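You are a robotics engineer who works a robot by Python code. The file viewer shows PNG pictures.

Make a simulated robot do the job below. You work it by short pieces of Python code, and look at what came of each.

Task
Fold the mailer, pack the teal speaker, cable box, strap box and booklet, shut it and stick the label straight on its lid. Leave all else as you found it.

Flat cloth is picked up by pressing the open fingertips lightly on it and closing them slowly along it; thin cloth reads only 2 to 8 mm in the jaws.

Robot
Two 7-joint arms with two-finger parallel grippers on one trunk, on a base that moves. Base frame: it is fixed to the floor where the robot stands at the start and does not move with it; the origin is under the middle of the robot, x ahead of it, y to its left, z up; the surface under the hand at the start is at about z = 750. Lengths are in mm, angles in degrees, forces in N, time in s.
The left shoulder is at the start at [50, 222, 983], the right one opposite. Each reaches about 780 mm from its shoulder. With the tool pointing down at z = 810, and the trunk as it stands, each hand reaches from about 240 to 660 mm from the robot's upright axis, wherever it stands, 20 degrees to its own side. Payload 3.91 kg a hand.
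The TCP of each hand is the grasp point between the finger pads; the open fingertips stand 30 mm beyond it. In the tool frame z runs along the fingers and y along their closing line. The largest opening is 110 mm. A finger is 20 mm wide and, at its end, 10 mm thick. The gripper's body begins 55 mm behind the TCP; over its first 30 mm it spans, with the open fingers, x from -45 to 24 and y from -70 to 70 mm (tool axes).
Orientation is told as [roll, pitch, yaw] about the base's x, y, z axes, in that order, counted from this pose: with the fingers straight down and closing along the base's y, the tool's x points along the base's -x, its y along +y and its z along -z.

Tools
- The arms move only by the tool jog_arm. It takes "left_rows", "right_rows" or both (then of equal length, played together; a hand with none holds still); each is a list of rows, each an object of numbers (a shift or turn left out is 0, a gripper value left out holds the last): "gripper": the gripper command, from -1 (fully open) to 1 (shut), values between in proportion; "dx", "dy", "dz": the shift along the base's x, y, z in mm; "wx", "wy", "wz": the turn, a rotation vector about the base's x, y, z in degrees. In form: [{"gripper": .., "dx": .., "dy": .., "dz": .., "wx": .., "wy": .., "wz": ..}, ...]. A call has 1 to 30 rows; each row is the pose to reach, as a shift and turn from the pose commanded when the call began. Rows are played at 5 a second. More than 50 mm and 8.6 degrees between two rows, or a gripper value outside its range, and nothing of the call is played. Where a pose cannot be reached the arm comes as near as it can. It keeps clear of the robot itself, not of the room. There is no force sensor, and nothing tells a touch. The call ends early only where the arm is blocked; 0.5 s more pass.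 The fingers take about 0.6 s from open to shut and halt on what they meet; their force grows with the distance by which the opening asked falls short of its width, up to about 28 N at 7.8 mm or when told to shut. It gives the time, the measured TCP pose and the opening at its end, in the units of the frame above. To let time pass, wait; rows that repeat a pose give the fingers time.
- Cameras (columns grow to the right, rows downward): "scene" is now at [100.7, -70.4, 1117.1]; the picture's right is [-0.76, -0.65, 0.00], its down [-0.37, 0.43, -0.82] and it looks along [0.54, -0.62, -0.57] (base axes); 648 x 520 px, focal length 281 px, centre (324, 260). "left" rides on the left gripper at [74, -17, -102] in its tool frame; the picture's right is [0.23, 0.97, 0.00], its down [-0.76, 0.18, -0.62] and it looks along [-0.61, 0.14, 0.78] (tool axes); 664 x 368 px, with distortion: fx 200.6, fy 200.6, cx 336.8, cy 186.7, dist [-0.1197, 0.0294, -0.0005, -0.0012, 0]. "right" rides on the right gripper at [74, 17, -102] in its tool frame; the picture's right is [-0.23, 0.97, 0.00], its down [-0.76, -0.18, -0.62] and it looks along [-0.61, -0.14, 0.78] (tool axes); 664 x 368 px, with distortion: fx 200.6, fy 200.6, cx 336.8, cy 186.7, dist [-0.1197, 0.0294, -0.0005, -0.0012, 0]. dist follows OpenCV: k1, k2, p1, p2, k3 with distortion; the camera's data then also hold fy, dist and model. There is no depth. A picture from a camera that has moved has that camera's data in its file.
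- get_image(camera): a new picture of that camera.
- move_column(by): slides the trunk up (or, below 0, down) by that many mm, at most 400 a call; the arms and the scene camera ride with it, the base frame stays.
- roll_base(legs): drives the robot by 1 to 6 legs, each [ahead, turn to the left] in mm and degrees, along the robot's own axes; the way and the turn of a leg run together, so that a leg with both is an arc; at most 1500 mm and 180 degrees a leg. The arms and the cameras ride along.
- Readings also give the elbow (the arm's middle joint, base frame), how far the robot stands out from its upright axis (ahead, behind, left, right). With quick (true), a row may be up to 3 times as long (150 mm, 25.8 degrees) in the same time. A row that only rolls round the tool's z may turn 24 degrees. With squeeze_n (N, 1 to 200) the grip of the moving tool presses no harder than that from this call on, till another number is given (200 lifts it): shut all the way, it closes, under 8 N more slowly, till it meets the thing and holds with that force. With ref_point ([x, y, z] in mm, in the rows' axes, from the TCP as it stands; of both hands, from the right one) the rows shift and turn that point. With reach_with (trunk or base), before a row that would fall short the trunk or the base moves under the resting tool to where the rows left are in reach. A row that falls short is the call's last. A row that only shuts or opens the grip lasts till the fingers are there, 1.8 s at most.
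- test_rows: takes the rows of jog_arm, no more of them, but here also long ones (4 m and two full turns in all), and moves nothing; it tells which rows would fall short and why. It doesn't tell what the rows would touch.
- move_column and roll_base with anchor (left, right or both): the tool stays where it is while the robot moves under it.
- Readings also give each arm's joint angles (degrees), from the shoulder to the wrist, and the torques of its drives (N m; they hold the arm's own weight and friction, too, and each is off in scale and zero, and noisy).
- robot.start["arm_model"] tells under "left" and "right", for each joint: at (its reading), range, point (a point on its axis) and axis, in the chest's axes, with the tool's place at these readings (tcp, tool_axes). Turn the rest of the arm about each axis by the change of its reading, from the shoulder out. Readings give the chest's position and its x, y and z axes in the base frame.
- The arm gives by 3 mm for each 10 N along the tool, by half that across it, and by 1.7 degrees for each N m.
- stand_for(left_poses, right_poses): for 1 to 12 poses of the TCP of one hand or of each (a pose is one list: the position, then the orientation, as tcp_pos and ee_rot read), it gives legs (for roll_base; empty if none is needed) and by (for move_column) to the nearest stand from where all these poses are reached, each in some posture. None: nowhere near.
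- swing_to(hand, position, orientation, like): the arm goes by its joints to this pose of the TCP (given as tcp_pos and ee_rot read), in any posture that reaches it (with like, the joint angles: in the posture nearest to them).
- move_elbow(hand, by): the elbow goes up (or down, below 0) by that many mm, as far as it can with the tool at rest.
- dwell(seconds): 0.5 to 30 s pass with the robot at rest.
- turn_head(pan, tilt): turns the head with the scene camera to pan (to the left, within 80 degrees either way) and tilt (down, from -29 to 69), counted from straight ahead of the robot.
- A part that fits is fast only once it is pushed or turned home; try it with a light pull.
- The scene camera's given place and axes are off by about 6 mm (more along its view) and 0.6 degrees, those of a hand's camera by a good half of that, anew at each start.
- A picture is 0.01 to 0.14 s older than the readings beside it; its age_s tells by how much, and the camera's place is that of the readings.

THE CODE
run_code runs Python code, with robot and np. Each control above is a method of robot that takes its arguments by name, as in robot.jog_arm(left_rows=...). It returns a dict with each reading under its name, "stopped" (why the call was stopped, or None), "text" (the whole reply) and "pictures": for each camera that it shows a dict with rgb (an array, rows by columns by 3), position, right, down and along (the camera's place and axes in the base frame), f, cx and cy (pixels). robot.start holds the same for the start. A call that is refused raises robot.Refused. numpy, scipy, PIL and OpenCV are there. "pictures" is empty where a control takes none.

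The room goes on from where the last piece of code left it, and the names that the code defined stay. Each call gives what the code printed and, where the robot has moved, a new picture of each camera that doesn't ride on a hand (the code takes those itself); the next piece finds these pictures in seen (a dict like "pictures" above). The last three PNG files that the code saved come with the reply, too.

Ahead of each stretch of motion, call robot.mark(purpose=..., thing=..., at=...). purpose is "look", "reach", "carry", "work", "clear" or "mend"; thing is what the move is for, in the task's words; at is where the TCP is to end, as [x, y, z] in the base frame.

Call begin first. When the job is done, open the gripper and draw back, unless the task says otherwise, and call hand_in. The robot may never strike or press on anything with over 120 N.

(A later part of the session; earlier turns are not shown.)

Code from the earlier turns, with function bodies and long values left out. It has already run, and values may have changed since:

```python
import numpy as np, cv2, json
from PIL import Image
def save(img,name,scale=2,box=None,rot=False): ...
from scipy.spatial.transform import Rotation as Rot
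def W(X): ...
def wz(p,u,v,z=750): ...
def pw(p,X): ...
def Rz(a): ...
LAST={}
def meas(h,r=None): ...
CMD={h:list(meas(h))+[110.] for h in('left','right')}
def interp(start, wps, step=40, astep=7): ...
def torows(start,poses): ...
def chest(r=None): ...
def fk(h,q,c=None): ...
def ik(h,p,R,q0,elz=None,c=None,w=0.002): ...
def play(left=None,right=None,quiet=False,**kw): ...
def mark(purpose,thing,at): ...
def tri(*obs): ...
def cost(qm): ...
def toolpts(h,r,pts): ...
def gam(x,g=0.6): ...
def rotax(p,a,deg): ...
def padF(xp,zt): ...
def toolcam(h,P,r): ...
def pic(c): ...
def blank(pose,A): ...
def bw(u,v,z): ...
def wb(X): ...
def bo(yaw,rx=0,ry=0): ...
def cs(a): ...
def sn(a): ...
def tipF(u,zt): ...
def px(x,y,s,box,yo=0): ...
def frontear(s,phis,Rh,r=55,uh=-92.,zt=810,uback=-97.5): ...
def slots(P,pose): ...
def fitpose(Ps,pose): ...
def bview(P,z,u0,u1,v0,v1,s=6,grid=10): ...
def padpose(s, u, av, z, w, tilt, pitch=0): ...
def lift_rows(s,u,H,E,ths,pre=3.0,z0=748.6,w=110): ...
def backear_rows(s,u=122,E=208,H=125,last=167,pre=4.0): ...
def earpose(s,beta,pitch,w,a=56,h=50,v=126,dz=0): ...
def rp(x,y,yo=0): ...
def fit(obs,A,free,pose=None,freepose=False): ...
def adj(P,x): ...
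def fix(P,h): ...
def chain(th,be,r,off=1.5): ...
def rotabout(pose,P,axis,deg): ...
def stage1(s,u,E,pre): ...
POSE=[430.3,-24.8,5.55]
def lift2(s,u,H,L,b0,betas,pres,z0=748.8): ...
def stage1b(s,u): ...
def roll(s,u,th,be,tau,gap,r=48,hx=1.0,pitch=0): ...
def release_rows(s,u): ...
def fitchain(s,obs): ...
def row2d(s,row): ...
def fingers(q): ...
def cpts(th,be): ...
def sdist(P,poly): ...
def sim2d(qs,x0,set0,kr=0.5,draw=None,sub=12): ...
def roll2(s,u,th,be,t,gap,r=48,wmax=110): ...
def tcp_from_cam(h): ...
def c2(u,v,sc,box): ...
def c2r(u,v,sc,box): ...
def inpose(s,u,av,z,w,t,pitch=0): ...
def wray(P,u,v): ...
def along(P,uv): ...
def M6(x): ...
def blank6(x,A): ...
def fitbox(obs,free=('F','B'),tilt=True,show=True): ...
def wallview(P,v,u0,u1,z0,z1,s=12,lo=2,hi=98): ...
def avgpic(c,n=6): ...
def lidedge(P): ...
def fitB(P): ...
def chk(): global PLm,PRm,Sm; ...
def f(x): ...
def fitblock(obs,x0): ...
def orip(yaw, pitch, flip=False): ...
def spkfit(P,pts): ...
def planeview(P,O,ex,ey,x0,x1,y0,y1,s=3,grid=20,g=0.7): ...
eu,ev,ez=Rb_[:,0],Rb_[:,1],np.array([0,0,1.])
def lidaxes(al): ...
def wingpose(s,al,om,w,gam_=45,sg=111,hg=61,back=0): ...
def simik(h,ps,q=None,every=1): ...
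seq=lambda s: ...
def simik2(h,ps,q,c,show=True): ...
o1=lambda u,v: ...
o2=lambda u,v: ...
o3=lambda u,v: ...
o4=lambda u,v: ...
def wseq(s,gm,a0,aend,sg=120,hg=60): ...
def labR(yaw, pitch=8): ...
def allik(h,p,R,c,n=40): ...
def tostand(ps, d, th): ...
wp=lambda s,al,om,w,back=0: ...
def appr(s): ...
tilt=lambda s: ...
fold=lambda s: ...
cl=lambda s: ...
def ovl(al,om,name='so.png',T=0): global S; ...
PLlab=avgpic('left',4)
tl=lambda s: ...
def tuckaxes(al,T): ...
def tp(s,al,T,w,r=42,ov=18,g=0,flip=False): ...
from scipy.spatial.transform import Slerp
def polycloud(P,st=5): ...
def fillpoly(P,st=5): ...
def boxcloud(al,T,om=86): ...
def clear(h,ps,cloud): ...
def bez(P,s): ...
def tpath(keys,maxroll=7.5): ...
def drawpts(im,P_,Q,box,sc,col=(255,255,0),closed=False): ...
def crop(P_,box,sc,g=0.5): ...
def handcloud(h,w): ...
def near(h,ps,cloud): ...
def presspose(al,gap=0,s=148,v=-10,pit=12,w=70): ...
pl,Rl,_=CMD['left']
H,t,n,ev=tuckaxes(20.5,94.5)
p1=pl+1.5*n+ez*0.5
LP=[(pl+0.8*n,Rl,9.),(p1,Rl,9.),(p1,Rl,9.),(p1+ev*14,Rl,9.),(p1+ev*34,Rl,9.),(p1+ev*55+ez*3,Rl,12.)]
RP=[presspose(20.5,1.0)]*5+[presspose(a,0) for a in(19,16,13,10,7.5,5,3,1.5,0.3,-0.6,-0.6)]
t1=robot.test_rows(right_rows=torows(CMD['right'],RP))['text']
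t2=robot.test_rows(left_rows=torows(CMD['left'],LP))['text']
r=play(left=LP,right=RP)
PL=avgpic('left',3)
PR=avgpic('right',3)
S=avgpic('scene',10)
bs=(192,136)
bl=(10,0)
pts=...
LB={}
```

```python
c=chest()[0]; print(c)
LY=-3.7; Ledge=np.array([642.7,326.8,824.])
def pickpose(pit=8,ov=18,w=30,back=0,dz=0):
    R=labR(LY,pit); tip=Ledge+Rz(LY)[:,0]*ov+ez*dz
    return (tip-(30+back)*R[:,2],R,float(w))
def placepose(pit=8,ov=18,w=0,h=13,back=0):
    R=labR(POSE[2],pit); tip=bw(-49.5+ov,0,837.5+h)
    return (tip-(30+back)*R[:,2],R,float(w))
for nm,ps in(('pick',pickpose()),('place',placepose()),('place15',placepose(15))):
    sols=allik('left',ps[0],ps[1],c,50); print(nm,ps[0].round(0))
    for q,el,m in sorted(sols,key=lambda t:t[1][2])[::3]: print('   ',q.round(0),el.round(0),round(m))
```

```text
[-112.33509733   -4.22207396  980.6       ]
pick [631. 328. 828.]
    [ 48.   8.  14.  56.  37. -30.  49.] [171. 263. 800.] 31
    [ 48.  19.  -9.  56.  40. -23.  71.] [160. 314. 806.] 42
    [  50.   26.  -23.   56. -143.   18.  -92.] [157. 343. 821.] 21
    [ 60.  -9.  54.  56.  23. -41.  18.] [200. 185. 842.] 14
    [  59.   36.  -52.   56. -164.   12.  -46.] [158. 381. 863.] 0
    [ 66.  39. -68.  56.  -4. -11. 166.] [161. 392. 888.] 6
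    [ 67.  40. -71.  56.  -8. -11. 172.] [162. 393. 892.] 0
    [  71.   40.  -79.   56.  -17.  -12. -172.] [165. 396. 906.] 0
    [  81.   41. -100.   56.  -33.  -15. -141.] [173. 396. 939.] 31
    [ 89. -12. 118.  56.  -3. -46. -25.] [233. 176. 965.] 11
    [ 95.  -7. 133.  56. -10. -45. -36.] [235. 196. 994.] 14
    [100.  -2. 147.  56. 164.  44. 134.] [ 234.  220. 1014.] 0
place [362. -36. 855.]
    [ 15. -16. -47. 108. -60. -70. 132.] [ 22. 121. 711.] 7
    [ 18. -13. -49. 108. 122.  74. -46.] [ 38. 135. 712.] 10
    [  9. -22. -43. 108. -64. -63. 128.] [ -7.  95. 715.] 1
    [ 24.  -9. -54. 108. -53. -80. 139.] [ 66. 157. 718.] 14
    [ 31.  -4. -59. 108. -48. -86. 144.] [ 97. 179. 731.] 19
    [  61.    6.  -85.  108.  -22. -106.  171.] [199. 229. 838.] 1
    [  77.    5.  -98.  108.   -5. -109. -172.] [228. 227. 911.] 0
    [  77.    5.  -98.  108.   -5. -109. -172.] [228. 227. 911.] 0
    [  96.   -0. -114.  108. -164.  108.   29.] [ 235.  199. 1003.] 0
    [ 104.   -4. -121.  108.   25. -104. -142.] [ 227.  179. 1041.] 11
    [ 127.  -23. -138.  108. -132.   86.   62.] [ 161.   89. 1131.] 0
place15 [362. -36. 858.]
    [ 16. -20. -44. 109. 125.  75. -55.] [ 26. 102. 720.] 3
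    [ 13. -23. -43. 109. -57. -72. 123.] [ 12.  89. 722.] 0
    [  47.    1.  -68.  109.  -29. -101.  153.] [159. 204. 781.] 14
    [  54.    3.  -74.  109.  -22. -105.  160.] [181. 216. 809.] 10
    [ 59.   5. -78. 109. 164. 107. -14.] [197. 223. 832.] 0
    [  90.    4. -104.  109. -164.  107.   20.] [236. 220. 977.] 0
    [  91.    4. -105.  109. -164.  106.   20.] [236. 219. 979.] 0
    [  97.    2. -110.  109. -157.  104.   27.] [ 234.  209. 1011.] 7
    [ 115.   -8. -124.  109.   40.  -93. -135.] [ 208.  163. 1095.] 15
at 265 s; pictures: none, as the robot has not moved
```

```python
qL=np.array(LAST['r']['left_joint angles'],float); print(qL)
pre=pickpose(8,18,26,back=45,dz=-2)
qp=ik('left',pre[0],pre[1],np.array([42,18,-9,66,35,-25,70.]))[0]; print(qp.round(0))
pl,Rl,_=CMD['left']; N=15
LP=[]
for i in range(1,N+1):
    s=i/N; p,R,pts=fk('left',qL+(qp-qL)*s)
    p0_,R00_,_=fk('left',qL); 
    p=p+(pl-p0_)*(1-s); R=Rot.from_rotvec(Rot.from_matrix(Rl@R00_.T).as_rotvec()*(1-s)).as_matrix()@R
    LP.append((p,R,12+14*s))
BC=boxcloud(0,86,88)
CARD=fillpoly(np.array([[429,397,750],[429,800,750],[575,800,1015],[575,397,1015.]]),8)
print([round(np.degrees(Rot.from_matrix(a[1]@b[1].T).magnitude()),1) for a,b in zip([CMD['left']]+LP[:-1],LP)])
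print([round(float(np.linalg.norm(a[0]-b[0]))) for a,b in zip([CMD['left']]+LP[:-1],LP)])
print('box',clear('left',LP,BC)); print('card',clear('left',LP+[pickpose()],CARD)); print('minz',[round(float((p+handcloud('left',w)@R.T)[:,2].min())) for p,R,w in LP+[pickpose()]])
rest=[pickpose(),(pickpose()[0]+[0,0,40],pickpose()[1],0.),(bw(0,250,890),labR(0,8),0.),(bw(-55,120,885),labR(3,8),0.),placepose(h=35),placepose(),placepose(back=40)]
print(robot.test_rows(left_rows=torows(CMD['left'],LP+rest))['text'])
q=simik('left',LP,every=2); simik('left',interp(LP[-1],rest,40,7),q=q,every=2)
```

```text
[ 30.8  36.9 -23.9  95.1 -52.4  67.  -53.6]
[ 38.  20.  -2.  74.  33. -30.  76.]
[np.float64(14.9), np.float64(15.2), np.float64(15.6), np.float64(15.9), np.float64(16.2), np.float64(16.5), np.float64(16.7), np.float64(17.0), np.float64(17.1), np.float64(17.3), np.float64(17.4), np.float64(17.4), np.float64(17.4), np.float64(17.4), np.float64(17.3)]
[40, 39, 38, 37, 36, 34, 33, 31, 30, 28, 27, 26, 25, 25, 25]
box [48, 78, 93, 95, 104, 120, 141, 153, 159, 166, 156, 144, 137, 137, 135]
card [114, 110, 95, 73, 60, 47, 37, 43, 20, 2, 1, 1, 2, 6, 12, 12]
minz [803, 811, 811, 813, 813, 815, 816, 815, 812, 807, 803, 805, 799, 783, 771, 767]
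left hand would fall short: row 12 (row 12: the arm is stretched; short by 22.0 mm and 291.0 degrees; another posture of the arm reaches the last pose; with reach_with the robot looks for a place from which the rows are in reach)
l [353. 146. 889.] [ 24.  40. -16.  99. -46.  59. -45.] 0.0 el [ 50. 406. 779.] wr [316. 330. 861.]
l [404. 172. 940.] [ 27.  36. -14.  95. -36.  46. -27.] 0.0 el [ 65. 391. 773.] wr [332. 330. 865.]
l [453. 215. 973.] [ 29.  33. -13.  91. -24.  33. -10.] 0.0 el [ 78. 377. 771.] wr [347. 332. 867.]
l [497. 264. 980.] [ 32.  30. -11.  87. -12.  21.   6.] 0.0 el [ 91. 364. 770.] wr [361. 334. 868.]
l [534. 308. 964.] [34. 27. -9. 83.  1.  8. 21.] 0.0 el [101. 352. 770.] wr [372. 336. 868.]
l [562. 338. 927.] [35. 24. -6. 80. 15. -5. 35.] 0.0 el [111. 336. 768.] wr [382. 339. 866.]
l [580. 346. 880.] [ 36.  18.   1.  77.  27. -19.  48.] 0.0 el [121. 312. 765.] wr [391. 341. 863.]
l [587. 330. 832.] [ 38.  12.   9.  74.  33. -35.  63.] 0.0 el [133. 282. 764.] wr [399. 342. 859.]
l [609. 329. 830.] [ 43.  12.   7.  66.  35. -31.  61.] 0.0 el [149. 282. 780.] wr [421. 341. 857.]
l [631. 328. 868.] [ 50.  12.   6.  60.  32. -33.  62.] 0.0 el [174. 281. 809.] wr [443. 340. 895.]
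l [564. 297. 874.] [ 37.   6.  10.  86.  20. -44.  72.] 0.0 el [132. 252. 757.] wr [376. 305. 901.]
l [497. 266. 881.] [ 27.   0.  10. 107.  12. -53.  77.] 0.0 el [ 91. 222. 725.] wr [309. 271. 907.]
l [430. 235. 887.] [ 18.  -6.   7. 124.   5. -60.  79.] 0.0 el [ 48. 191. 705.] wr [242. 236. 913.]
l [386. 185. 889.] [ 10. -14.  -2. 133.  -8. -61.  81.] 0.0 el [  9. 145. 700.] wr [198. 183. 915.]
l [366. 118. 886.] [  3. -23. -16. 133. -27. -56.  86.] 0.0 el [-28.  97. 710.] wr [178. 110. 913.]
l [357.  54. 883.] [  2. -23. -30. 126. -46. -57. 102.] 0.0 el [-35.  93. 711.] wr [169.  42. 909.]
l [360.  -6. 879.] [  7. -23. -39. 116. -58. -61. 118.] 0.0 el [-13.  90. 716.] wr [173. -23. 905.]
l [362. -36. 855.] [ 10. -21. -44. 108. -63. -64. 128.] 0.0 el [ -3.  99. 714.] wr [174. -56. 881.]
l [322. -40. 860.] [  5. -20. -50. 114. -67. -67. 128.] 0.0 el [-27. 100. 709.] wr [135. -60. 887.]
at 265 s; pictures: scene
```

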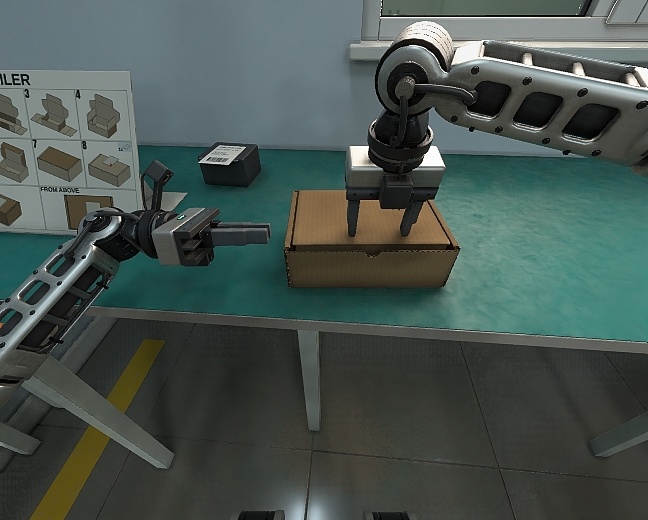

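```python
def jpath(h,q0,q1,N,w0,w1):
    pl,Rl,_=CMD[h]; p0_,R00_,_=fk(h,q0); out=[]
    for i in range(1,N+1):
        s=i/N; p,R,pts=fk(h,q0+(q1-q0)*s)
        out.append((p+(pl-p0_)*(1-s),Rot.from_rotvec(Rot.from_matrix(Rl@R00_.T).as_rotvec()*(1-s)).as_matrix()@R,w0+(w1-w0)*s))
    return out
def carry(pit=8,pp=8):
    return [pickpose(),(pickpose()[0]+[0,0,45],labR(LY,(8+pit)/2),0.),(bw(90,250,900+pit),labR(0,pit),0.),(bw(0,150,895+pit),labR(3,pit),0.),(bw(-50,70,885+pit),labR(5,pit),0.),placepose(pp,h=35),placepose(pp),placepose(pp,back=40)]
for nm,qg in(('high j6<0',[78,45,-95,74,-33,-20,-141]),('low j6>0',[40,20,-10,74,-140,25,-105])):
    qp,e,el=ik('left',pre[0],pre[1],np.array(qg,float)); print(nm,qp.round(0),el.round(0))
    LP=jpath('left',qL,qp,16,12,26)
    print([round(float(np.degrees(Rot.from_matrix(a[1]@b[1].T).magnitude())),1) for a,b in zip([CMD['left']]+LP[:-1],LP)])
    print('box',clear('left',LP,BC)); print('card',clear('left',LP+[pickpose()],CARD)); print('minz',[round(float((p+handcloud('left',w)@R.T)[:,2].min())) for p,R,w in LP+[pickpose()]])
    for pit,pp_ in((8,8),(25,10),(40,12)):
        print(pit,robot.test_rows(left_rows=torows(CMD['left'],LP+carry(pit,pp_)))['text'])
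```

```text
high j6<0 [  83.   50. -103.   74.  -25.  -22. -149.] [141. 434. 951.]
[5.3, 5.5, 5.7, 6.1, 6.5, 6.9, 7.3, 7.8, 8.2, 8.6, 9.0, 9.4, 9.7, 10.0, 10.3, 10.5]
box [16, 13, 13, 10, 4, 1, 1, 1, 1, 21, 51, 76, 87, 96, 112, 135]
card [119, 117, 117, 117, 116, 116, 114, 112, 107, 103, 96, 87, 70, 51, 34, 12, 12]
minz [803, 808, 812, 809, 800, 790, 780, 771, 762, 755, 749, 747, 747, 751, 759, 771, 767]
8 left hand would fall short: row 19, 20, 21, 22, 23, 24 (row 19: joint 5 at its end (1 is at the shoulder); short by 99.0 mm and 2.0 degrees; another posture of the arm reaches the last pose; with reach_with the robot looks for a place from which the rows are in reach)
25 every row is in reach
40 left hand would fall short: row 21, 22, 23, 24 (row 21: the arm would meet the other arm; short by 62.0 mm and 1.0 degrees; another posture of the arm reaches the last pose; with reach_with the robot looks for a place from which the rows are in reach)
low j6>0 [  38.   21.   -5.   74. -147.   29. -101.] [124. 326. 774.]
[8.0, 8.0, 7.9, 7.9, 7.9, 7.8, 7.8, 7.7, 7.7, 7.6, 7.6, 7.6, 7.5, 7.5, 7.5, 7.4]
box [24, 24, 27, 31, 39, 49, 60, 75, 95, 117, 131, 128, 127, 128, 130, 135]
card [117, 113, 109, 104, 94, 81, 69, 57, 47, 38, 30, 24, 21, 19, 17, 12, 12]
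minz [797, 799, 799, 789, 780, 772, 765, 760, 757, 754, 754, 754, 756, 760, 765, 771, 767]
8 left hand would fall short: row 19, 20, 21, 22, 23, 24 (row 19: joint 5 at its end (1 is at the shoulder); short by 89.0 mm and 3.0 degrees; another posture of the arm reaches the last pose; with reach_with the robot looks for a place from which the rows are in reach)
25 every row is in reach
40 left hand would fall short: row 21, 22, 23, 24 (row 21: the arm would meet the other arm; short by 62.0 mm and 1.0 degrees; another posture of the arm reaches the last pose; with reach_with the robot looks for a place from which the rows are in reach)
at 265 s; pictures: scene
```

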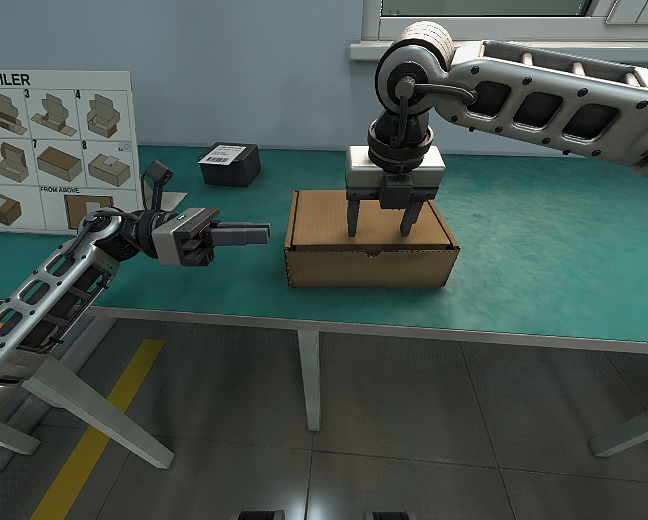

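```python
def hpr(head,pit,roll):  # roll 0: camera up, 90: camera on the right
    z=Rz(head)@np.array([cs(pit),0,-sn(pit)]); up=Rz(head)@np.array([sn(pit),0,cs(pit)]); rt=np.cross(z,up)
    x=up*cs(roll)+rt*sn(roll); return np.c_[x,np.cross(z,x),z]
print(np.abs(hpr(LY,8,90)-labR(LY,8)).max())
pl,Rl,_=CMD['left']; h0=POSE[2]-90; r0=np.degrees(np.arctan2(Rl[:,0]@np.cross(Rl[:,2],ez),Rl[:,0]@ez)); print(r0,np.abs(hpr(h0,0,r0)-Rl).max())
Ledge=np.array([642.7,326.8,824.])+Rz(LY)@np.array([0,-6,0.])
pre=pickpose(8,18,30,back=45,dz=-4)
w0=pl-190*Rl[:,2]; w1=pre[0]-190*pre[1][:,2]; N=16; LP=[]
for i in range(1,N+1):
    s=i/N; R=hpr(h0+(LY-h0)*s,8*s,r0+(90-r0)*s); wr=bez([w0,w0+[10,0,25],w1+[-40,-5,20],w1],s)
    LP.append((wr+190*R[:,2],R,12+18*s))
print([round(float(np.degrees(Rot.from_matrix(a[1]@b[1].T).magnitude())),1) for a,b in zip([CMD['left']]+LP[:-1],LP)])
print('box',clear('left',LP,BC)); print('card',clear('left',LP+[pickpose()],CARD)); print('minz',[round(float((p+handcloud('left',w)@R.T)[:,2].min())) for p,R,w in LP+[pickpose()]])
pr,Rr,_=CMD['right']; Rw=bo(180,0,-6); pwait=bw(42,0,935)
sl=Slerp([0,1],Rot.from_matrix([Rr,Rw]))
RP=[(pr+ez*4,Rr,70.),(pr+ez*12,Rr,70.)]+[(bez([pr+ez*12,pr+ez*50,pwait],s),sl(s).as_matrix(),70-26*s) for s in np.linspace(0,1,8)[1:]]
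t1=robot.test_rows(right_rows=torows(CMD['right'],RP+[(bw(55,0,866),Rw,44.),(bw(-30,0,866),Rw,44.)]))['text']
t2=robot.test_rows(left_rows=torows(CMD['left'],LP+carry(25,10)))['text']; print(t1,t2)
```

```text
1.1102230246251565e-16
-16.0 2.220446049250313e-16
[8.3, 8.3, 8.2, 8.2, 8.2, 8.1, 8.1, 8.1, 8.0, 8.0, 8.0, 7.9, 7.9, 7.8, 7.8, 7.8]
box [29, 30, 32, 35, 40, 47, 55, 62, 75, 92, 114, 129, 124, 122, 123, 129]
card [121, 121, 121, 120, 108, 96, 85, 74, 65, 57, 50, 44, 37, 32, 27, 18, 18]
minz [806, 816, 817, 810, 804, 798, 793, 788, 783, 779, 775, 773, 771, 769, 769, 769, 767]
every row is in reach every row is in reach
at 265 s; pictures: scene
```

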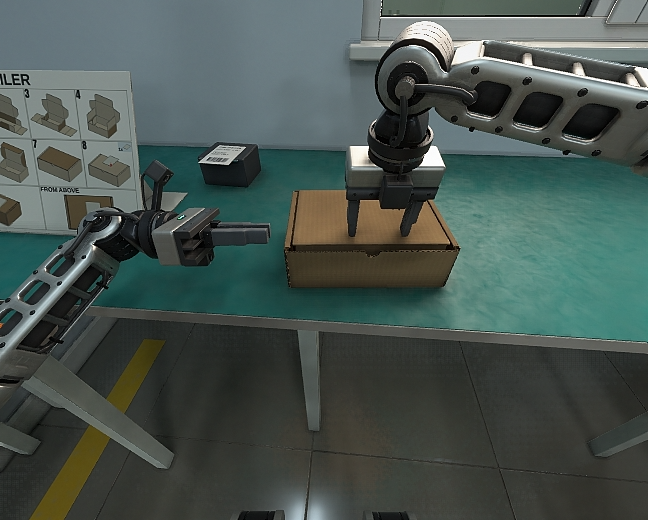

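```python
mark('reach','label',pickpose()[0])
r=play(left=LP,right=RP)
PL=avgpic('left',5); PR=avgpic('right',3); S=avgpic('scene',4)
save(gam(S['rgb'],0.6),'s.png',4,box=(100,100,480,310))
Image.fromarray(gam(PL['rgb'],0.7)).resize((1328,736),Image.LANCZOS).rotate(-90,expand=True).save('l.png')
save(gam(PR['rgb'],0.7),'r.png',2)
```

```text
left at [586.8 325.2 830.3] err [ 0.6  0.8 -0.1] rot err [ 0.1 -0.2 -0.1] w 29.8 q [45, 24, -24, 67, -150, 22, -86] el [115. 354. 800.]
right at [463.5 -27.2 933.1] err [-0.6 -2.  -1.9] rot err [-0.   0.1 -0.1] w 43.5 q [103, 10, -83, 52, -89, 100, 42] el [ 247. -224. 1048.]
t 268.8 chest [-112.    -3.1  980.5] stopped None
at 269 s; pictures: scene, s.png, l.png, r.png
```

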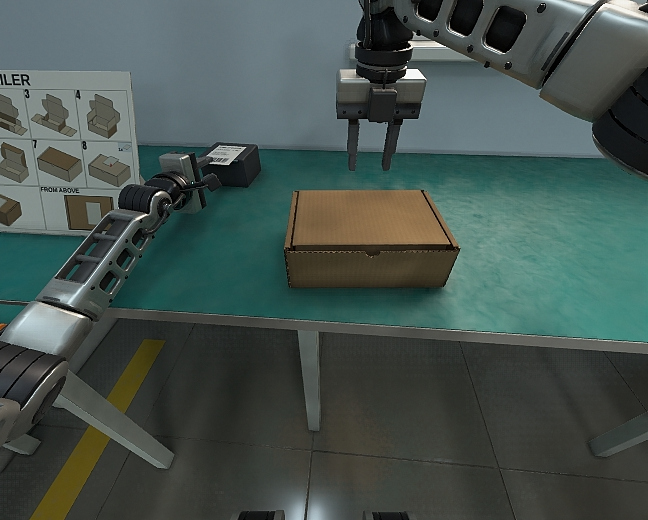

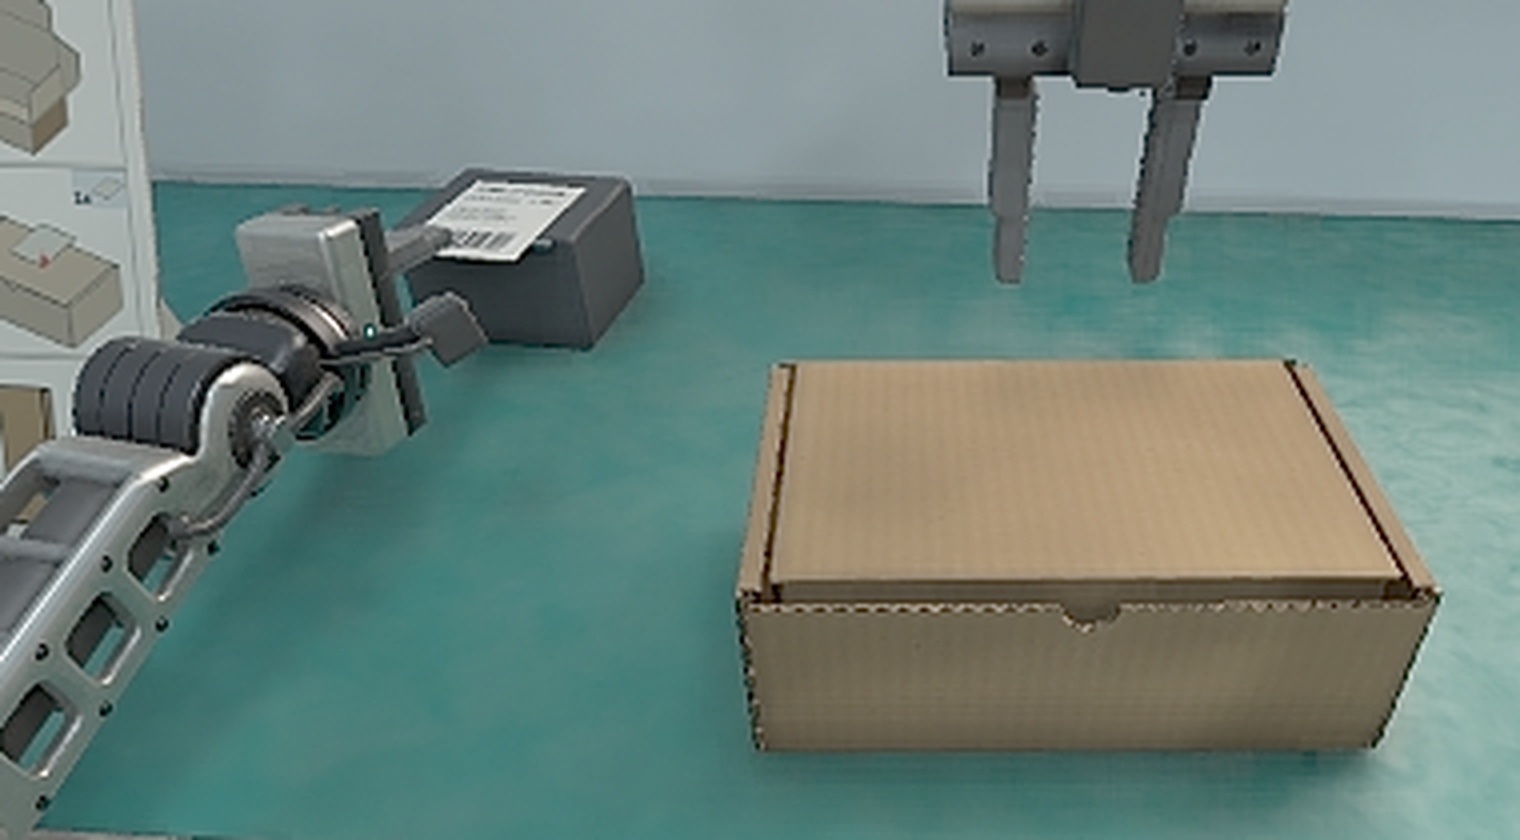

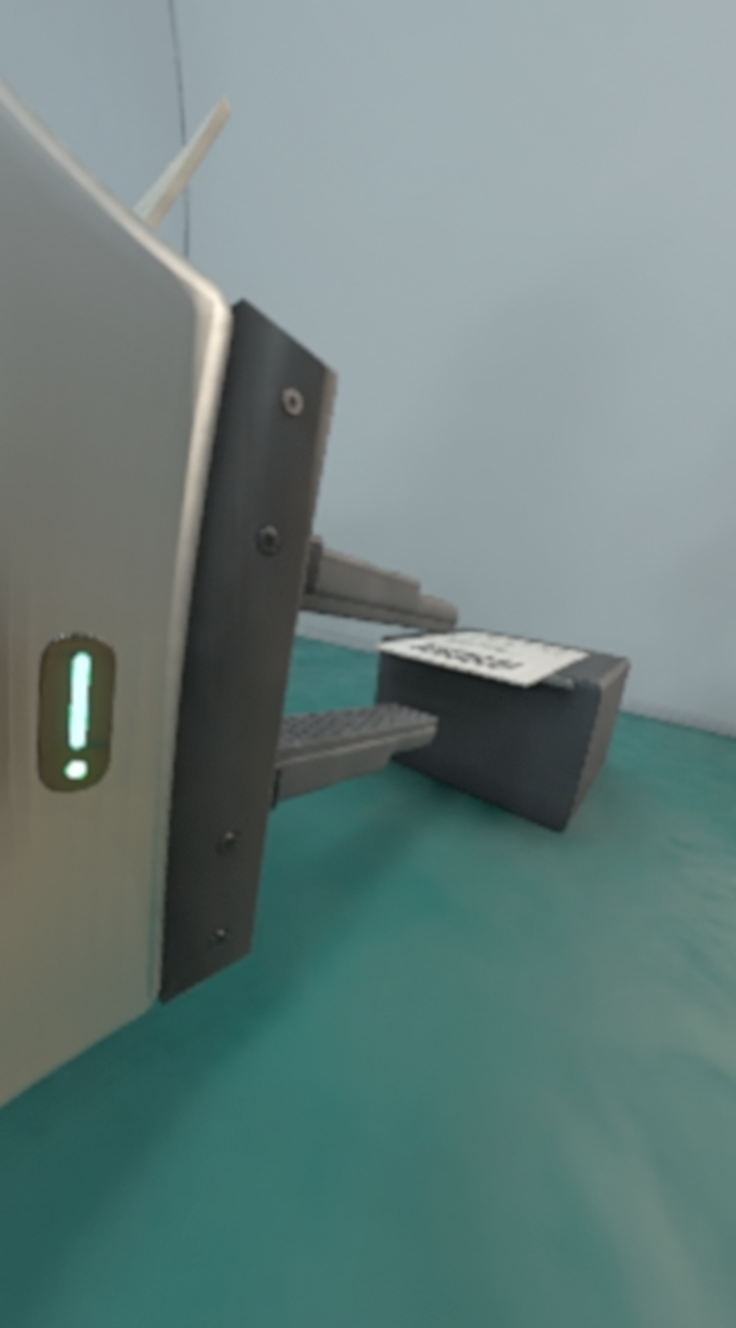

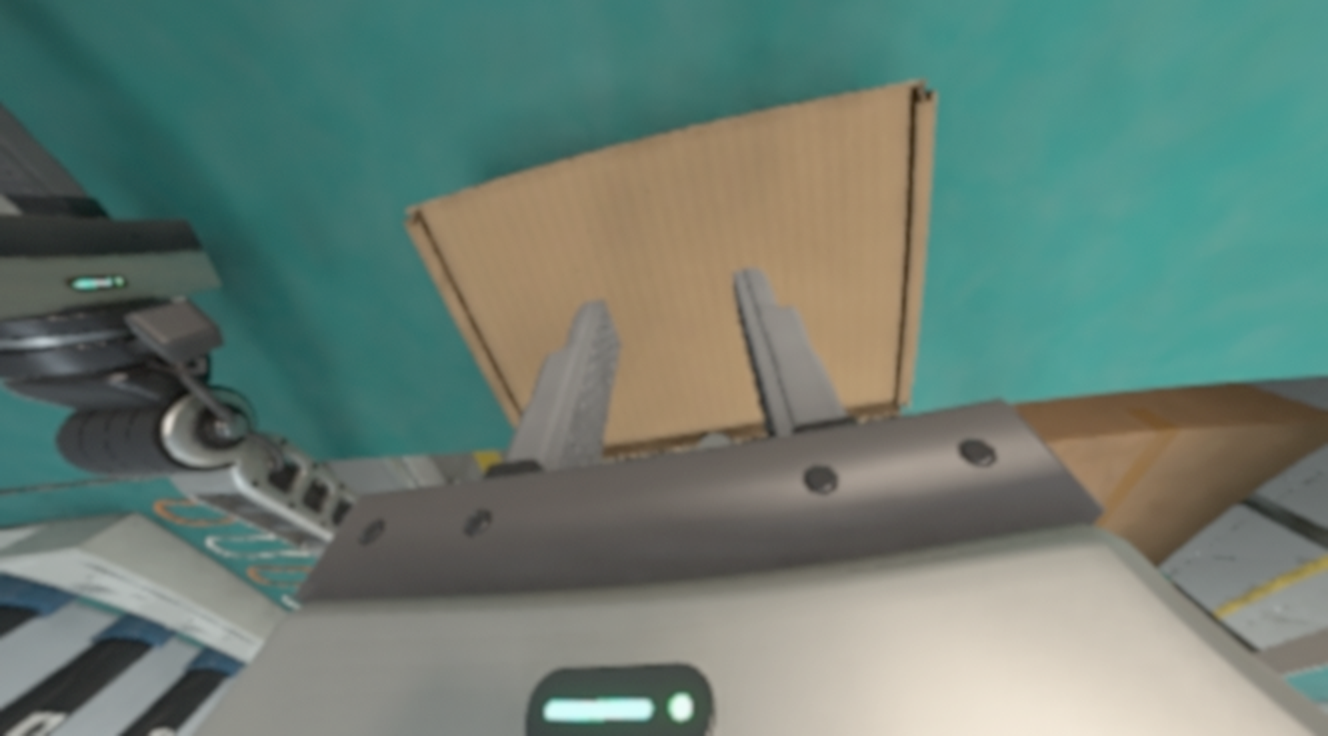

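```python
bx=(295,40,375,190)
Image.fromarray(gam(PL['rgb'],0.7)).crop(bx).resize((640,1200),Image.LANCZOS).save('l.png')
print(W(PL['position']).round(1))
```

```text
[481.1 254.4 857.2]
at 269 s; pictures: l.png
```

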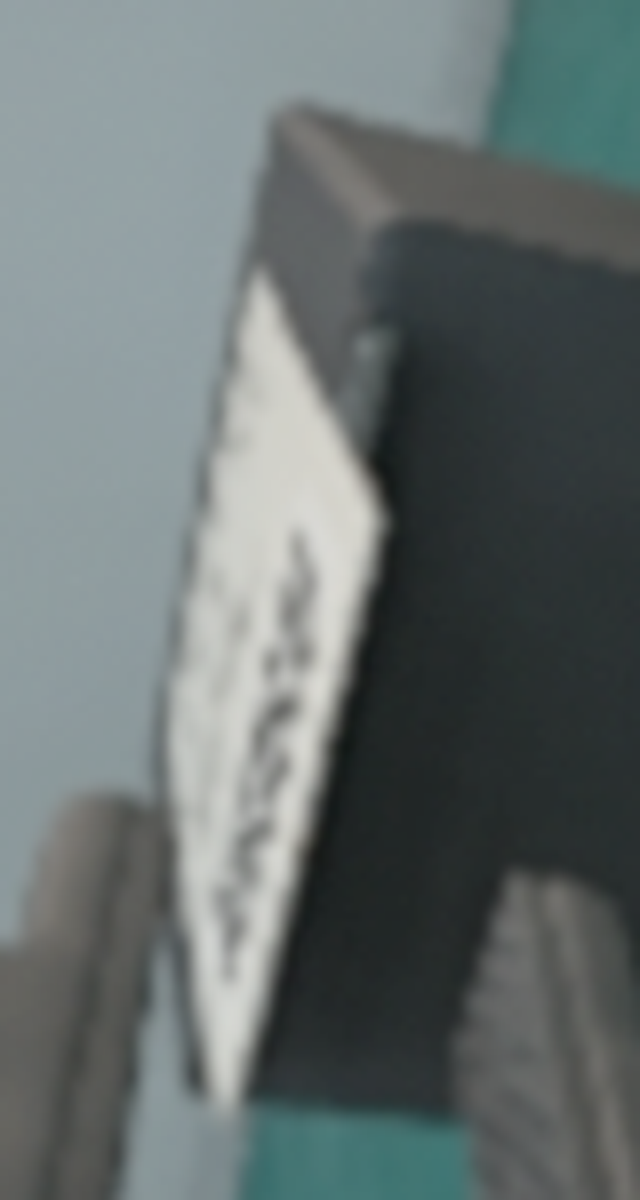

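```python
bx=(295,40)
now={'nl':(228,1125),'nr':(390,515),'fr':(258,255),'bar_r':(380,328)}
for k,uv in now.items():
    print(k,tri((PL,*c2(*uv,8,bx)),(PLlab,*c2(*pts_[k][1],6,bl))) if 'pts_' in globals() else tri((PL,*c2(*uv,8,bx)),(PLlab,*c2(*{'nl':(650,868),'nr':(903,678),'fr':(569,177),'bar_r':(880,540)}[k],6,bl))))
r=LAST['r']; w=29.8
for nm,t_ in(('low near',(10,w/2,30)),('low far',(-10,w/2,30)),('up near',(10,-w/2,30)),('up far',(-10,-w/2,30))):
    X=toolpts('left',r,[t_])[0]; print(nm,X.round(1),((pw(PL,X)[0]+0.5-np.array(bx))*8).round(0))
```

```text
nl (array([645.2, 364.6, 822.5]), [1.6, 1.6])
nr (array([641.1, 287.3, 820.5]), [0.5, 0.5])
fr (array([755.4, 276.3, 824.2]), [1.4, 1.4])
bar_r (array([668. , 273.3, 820.1]), [0.4, 0.4])
low near [613.8 313.5 811.4] [464. 892.]
low far [615.1 333.4 811.5] [ 410. 1064.]
up near [617.8 313.1 841. ] [149. 826.]
up far [619.1 333.1 841. ] [ 117. 1007.]
at 269 s; pictures: none, as the robot has not moved
```

```python
g=pickpose(8,18,16,dz=0.3); g0=pickpose(8,18,0,dz=0.3)
LP=[pickpose(8,18,26,back=28,dz=-2.5),pickpose(8,18,20,back=12,dz=-0.5),g,(g[0],g[1],8.),g0,g0]
mark('reach','label',g[0])
r=play(left=LP)
PL=avgpic('left',3); S=avgpic('scene',3)
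save(gam(S['rgb'],0.6),'s.png',8,box=(130,120,280,220))
Image.fromarray(gam(PL['rgb'],0.7)).crop((230,0,470,300)).resize((960,1200),Image.LANCZOS).rotate(-90,expand=True).save('l.png')
```

```text
left at [632.9 321.6 831.7] err [2.2 0.  3.2] rot err [-0.1 -0.1  0. ] w 0.0 q [58, 21, -34, 47, -139, 14, -92] el [156. 340. 845.]
right at [463.3 -27.1 933.2] err [-0.9 -2.  -1.8] rot err [-0.   0.1 -0.1] w 43.5 q [103, 10, -83, 52, -89, 100, 42] el [ 247. -224. 1048.]
t 270.6 chest [-112.2   -3.2  980.5] stopped None
at 271 s; pictures: scene, s.png, l.png
```

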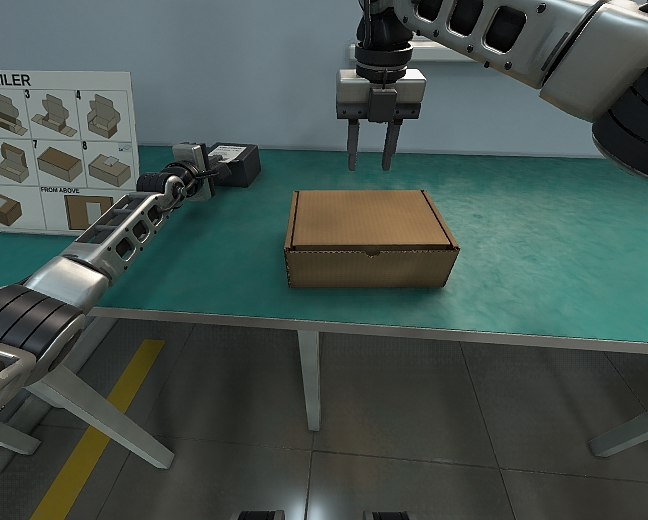

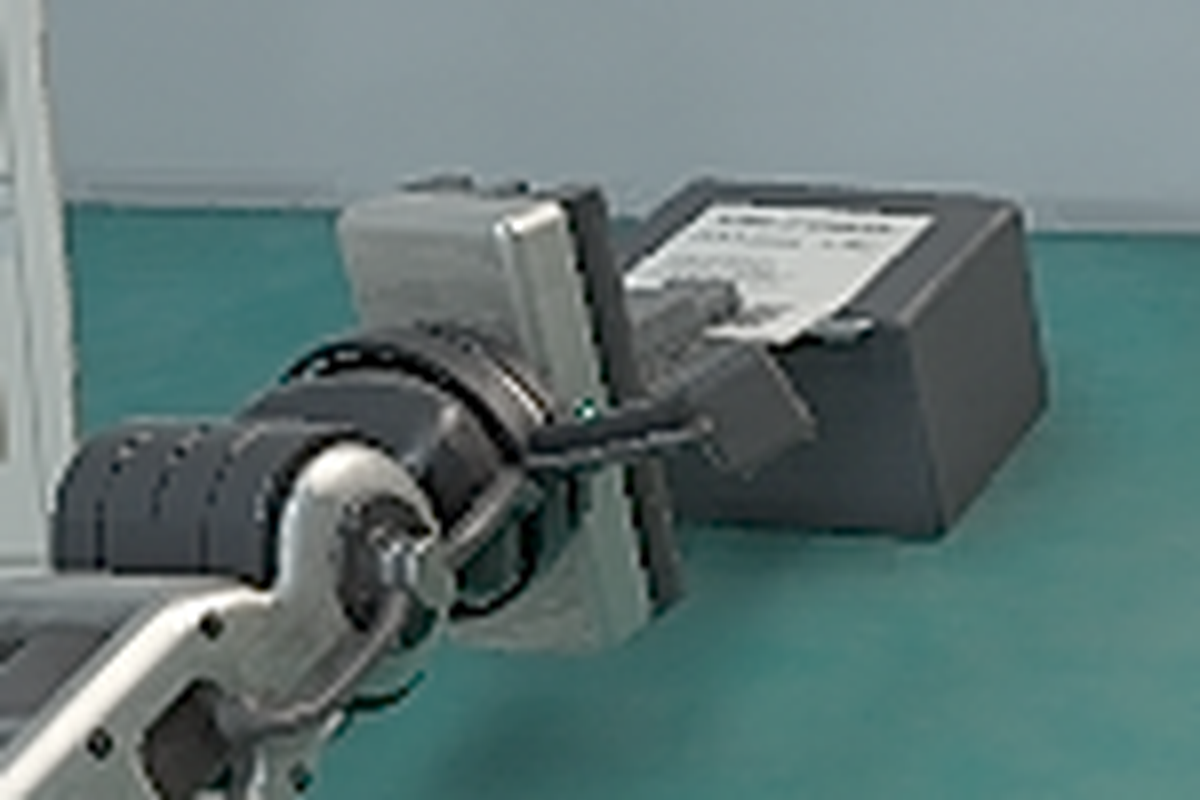

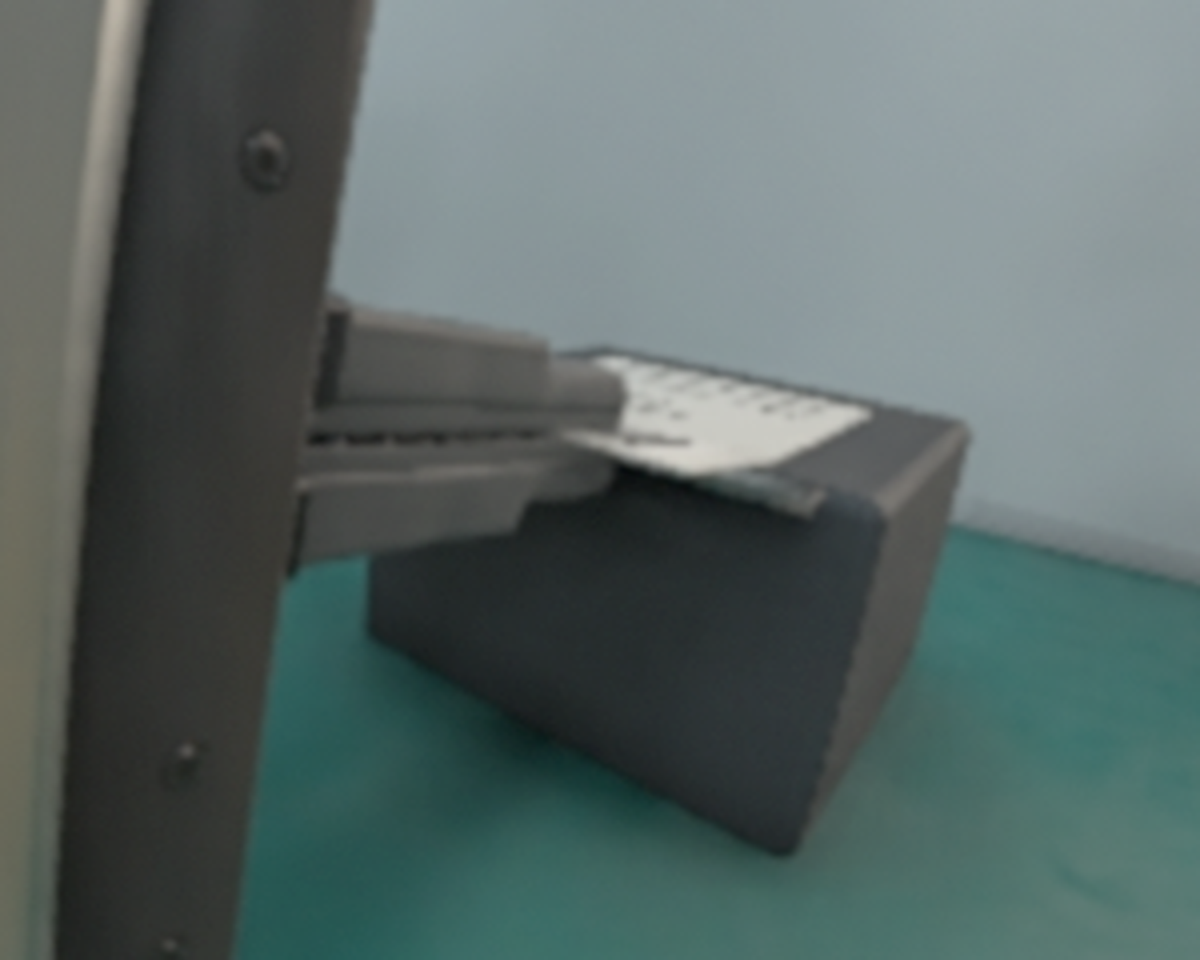

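```python
p,R,_=CMD['left']; fx=Rz(LY)[:,0]
LP=[(p+ez*dz+fx*dx,labR(LY,pit),0.) for dz,dx,pit in((6,0,8),(14,0,9),(25,-2,10),(38,-8,12),(52,-18,14),(64,-32,16))]
def carry2(pit=25,pp=10): return [(bw(90,250,900+pit),labR(0,pit),0.),(bw(0,150,895+pit),labR(3,pit),0.),(bw(-50,70,885+pit),labR(5,pit),0.),placepose(pp,h=35),placepose(pp),placepose(pp,back=40)]
print(robot.test_rows(left_rows=torows(CMD['left'],LP+carry2()))['text'])
print(clear('left',LP,CARD))
mark('carry','label',placepose(10)[0])
r=play(left=LP)
PL=avgpic('left',3); S=avgpic('scene',3)
save(gam(S['rgb'],0.6),'s.png',8,box=(130,100,280,200))
Image.fromarray(gam(PL['rgb'],0.7)).crop((230,0,530,300)).resize((1200,1200),Image.LANCZOS).rotate(-90,expand=True).save('l.png')
```

```text
every row is in reach
[19, 19, 19, 19, 20, 21]
left at [598.6 322.3 893.2] err [-0.1 -1.3  0.7] rot err [-0.3  0.   0.2] w 0.0 q [58, 26, -29, 66, -146, 38, -82] el [146. 366. 848.]
right at [463.5 -27.2 933. ] err [-0.6 -2.  -2. ] rot err [-0.   0.1 -0.1] w 43.5 q [103, 10, -83, 52, -89, 100, 42] el [ 247. -224. 1048.]
t 272.3 chest [-111.9   -3.2  980.5] stopped None
at 272 s; pictures: scene, s.png, l.png
```

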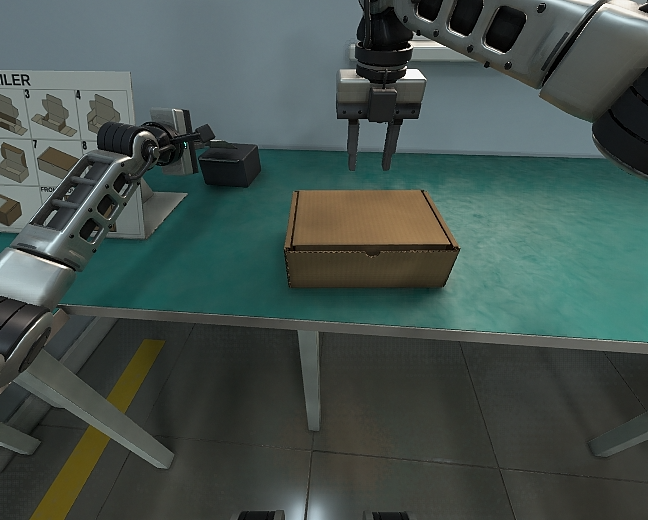

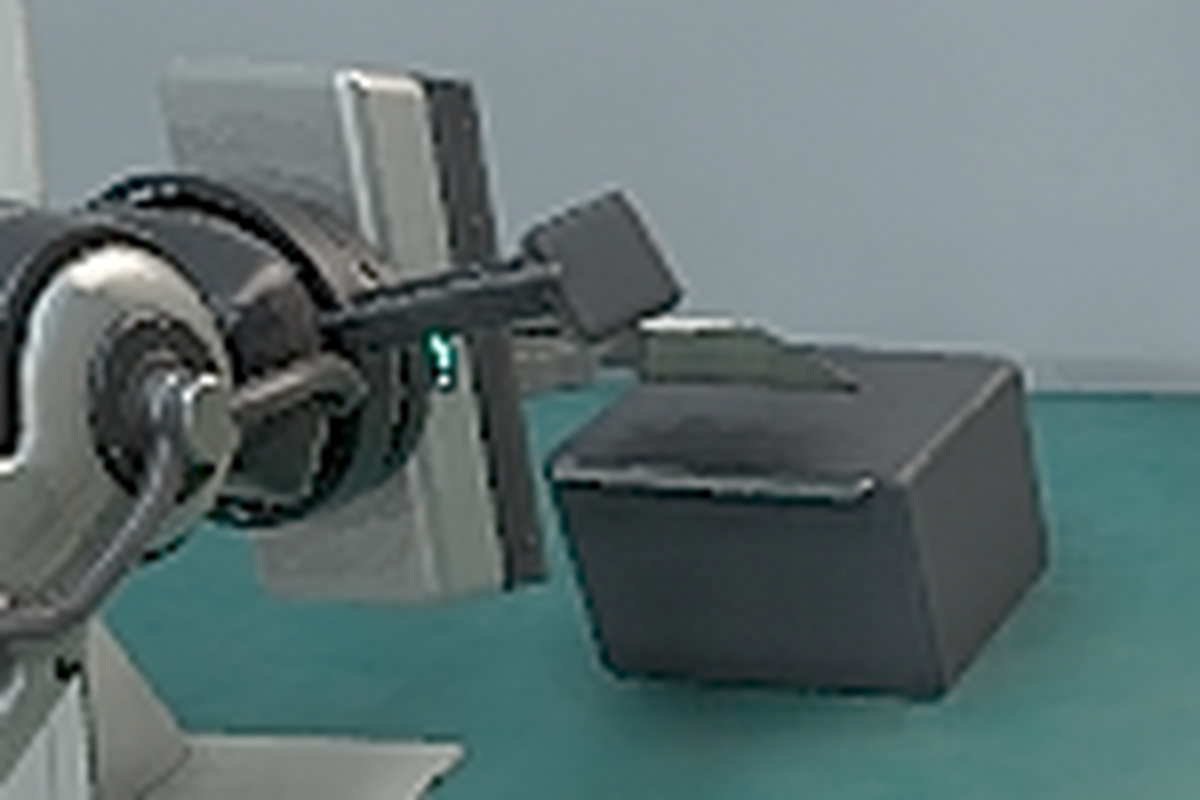

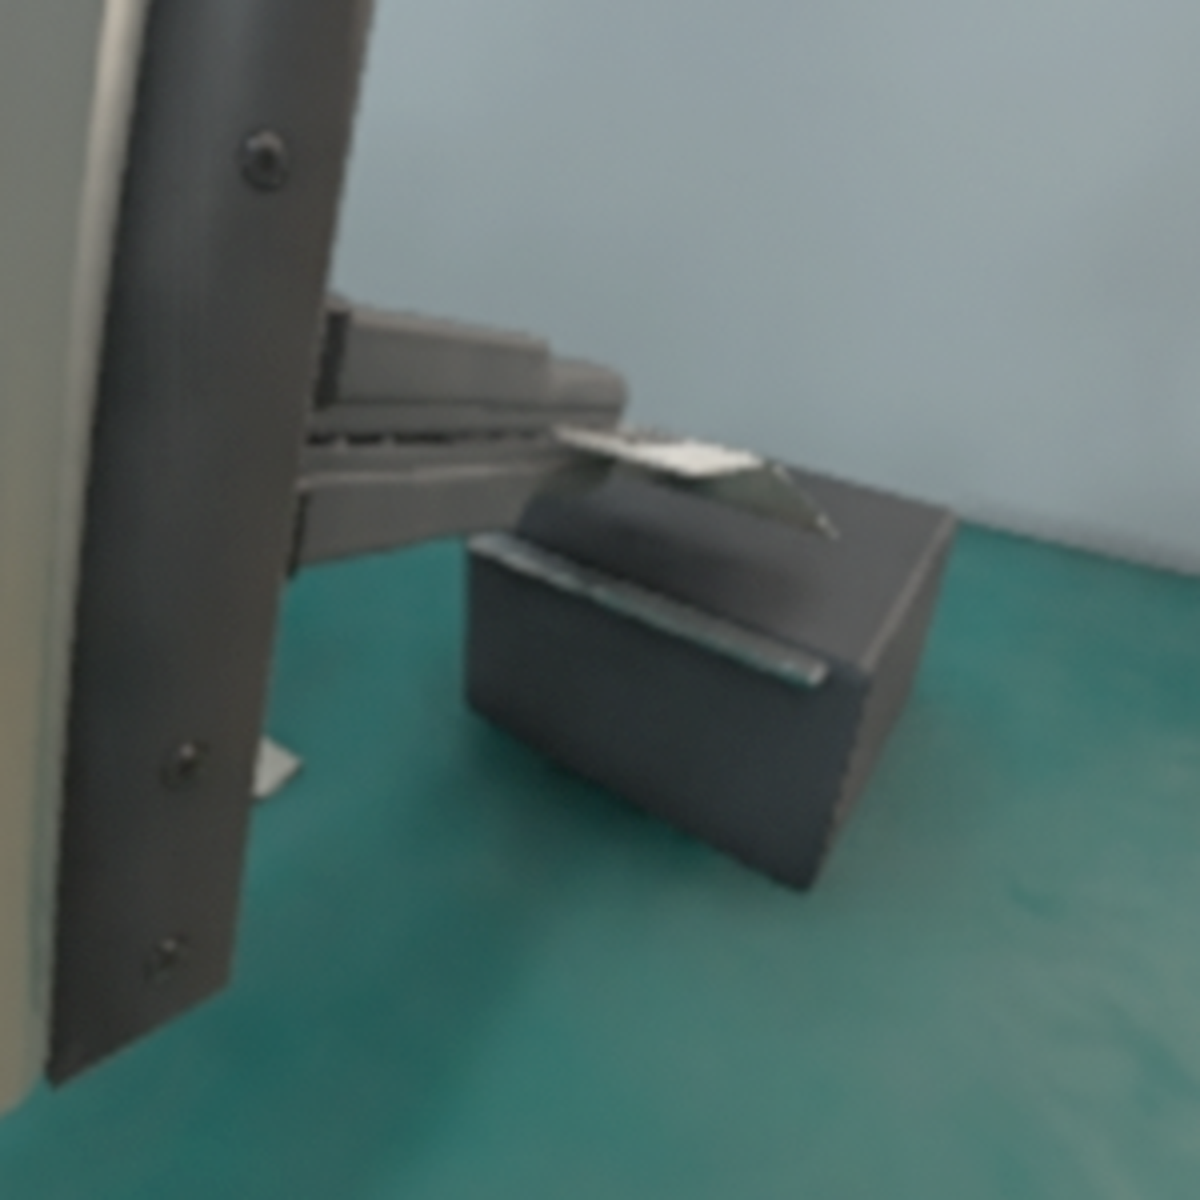

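```python
def unrot(x,y,sc,box,Hh): return c2(y,Hh-x,sc,box)
p,R=meas('left')
X,e=tri((PL,*unrot(835,537,4,(230,0),1200)),(S,*c2(862,392,8,(130,100)))); print(X,e,(R.T@(X-p)).round(1))
# the right edge of the label lies in the plane x_tool = 33
def ontool(P_,uv,x,h='left'):
    p,R=meas(h); o,d=wray(P_,*uv); t=(x-R[:,0]@(o-p))/(R[:,0]@d); X=o+t*d; return X.round(1),(R.T@(X-p)).round(1)
for xy in((693,477),(770,462),(835,537)): print(ontool(PL,unrot(*xy,4,(230,0),1200),34))
```

```text
[690.6 277.1 842.4] [0.8, 0.8] [ 39.2  22.9 105. ]
(array([609.3, 287.5, 885.6]), array([34. ,  4. , 14.5]))
(array([646.8, 285.2, 875.9]), array([34. ,  2.9, 53.3]))
(array([718.7, 280.6, 829.7]), array([ 34. ,  27.5, 135.3]))
at 272 s; pictures: none, as the robot has not moved
```

```python
p0,R0_,_=CMD['left']
VOFF=-5.5
def lp(u,z,pit,v=VOFF,yaw=None,w=0.): return (bw(u,v,z),labR(POSE[2] if yaw is None else yaw,pit),float(w))
hov=lp(-51,899,11)
def mk(pmax,N=18):
    out=[]
    for i in range(1,N+1):
        s=i/N; pit=np.interp(s,[0,0.2,0.65,1],[16,pmax,pmax,11])
        P_=bez([p0,bw(90,300,925+pmax-25),bw(-55,150,955+2*(pmax-25)),bw(-55,30,935),hov[0]],s)
        out.append((P_,labR(LY+(POSE[2]-LY)*s,pit),0.))
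    return out
fin=[lp(-53,880,10),lp(-61,856,9),lp(-61,856,9,w=8),lp(-100,862,12,w=8),lp(-140,890,18,w=8)]
for pm in(22,25,28,32):
    LP=mk(pm); print(pm,robot.test_rows(left_rows=torows(CMD['left'],LP+fin))['text'])
LP=mk(25)
print([ (wb(p+R@np.array([0,24,125])).round(0)) for p,R,w in LP])
print(clear('left',LP,BC),clear('left',LP,CARD))
```

```text
22 every row is in reach
25 every row is in reach
28 every row is in reach
32 every row is in reach
[array([294., 306., 837.]), array([264., 294., 839.]), array([234., 279., 841.]), array([206., 262., 844.]), array([181., 242., 849.]), array([158., 220., 854.]), array([136., 197., 857.]), array([117., 174., 859.]), array([101., 151., 861.]), array([ 87., 127., 861.]), array([ 75., 105., 860.]), array([ 67.,  83., 859.]), array([ 63.,  63., 860.]), array([ 61.,  44., 860.]), array([ 61.,  28., 859.]), array([ 62.,  14., 857.]), array([ 64.,   3., 855.]), array([ 67.,  -6., 852.])]
[146, 142, 138, 134, 123, 104, 86, 71, 61, 59, 60, 59, 56, 51, 45, 39, 32, 26] [36, 55, 85, 119, 152, 184, 213, 242, 271, 298, 323, 347, 368, 387, 403, 414, 423, 429]
at 272 s; pictures: scene
```

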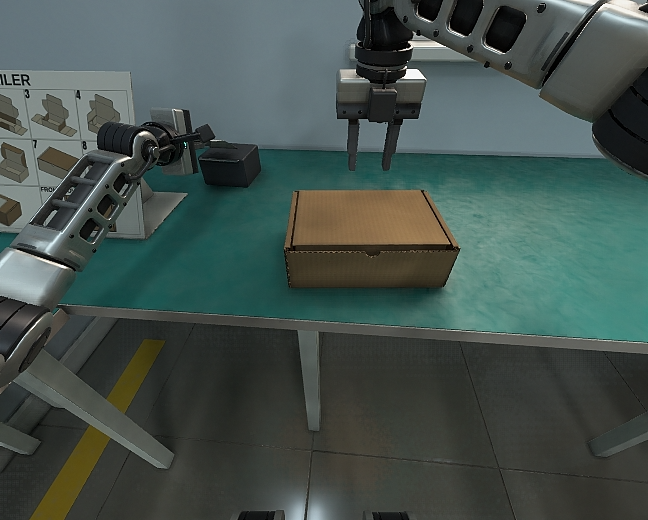

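```python
hov=lp(-51,903,11)
LP=mk(25,20); LP=[(p+ez*8*np.sin(np.pi*(i+1)/20),R,w) for i,(p,R,w) in enumerate(LP)]
t=robot.test_rows(left_rows=torows(CMD['left'],LP+fin))['text']; print(t); assert 'every' in t
mark('carry','label',fin[1][0])
r=play(left=LP)
PL=avgpic('left',4); PR=avgpic('right',6); S=avgpic('scene',4)
save(gam(S['rgb'],0.7),'s.png',5,box=(240,110,500,310))
Image.fromarray(gam(PL['rgb'],0.7)).crop((230,0,530,300)).resize((1200,1200),Image.LANCZOS).rotate(-90,expand=True).save('l.png')
save(gam(PR['rgb'],0.8),'r.png',4,box=(190,20,490,250))
```

```text
every row is in reach
left at [371.6 -40.1 902.9] err [-0.6  0.2 -0.1] rot err [-0.1 -0.  -0. ] w 0.0 q [96, -2, -102, 104, -163, 102, 17] el [ 215.  222. 1003.]
right at [463.6 -27.3 932.8] err [-0.6 -2.1 -2.2] rot err [-0.   0.1 -0.1] w 43.5 q [103, 10, -83, 52, -89, 100, 42] el [ 246. -226. 1045.]
t 276.7 chest [-112.2   -3.8  978.5] stopped None
at 277 s; pictures: scene, s.png, l.png, r.png
```

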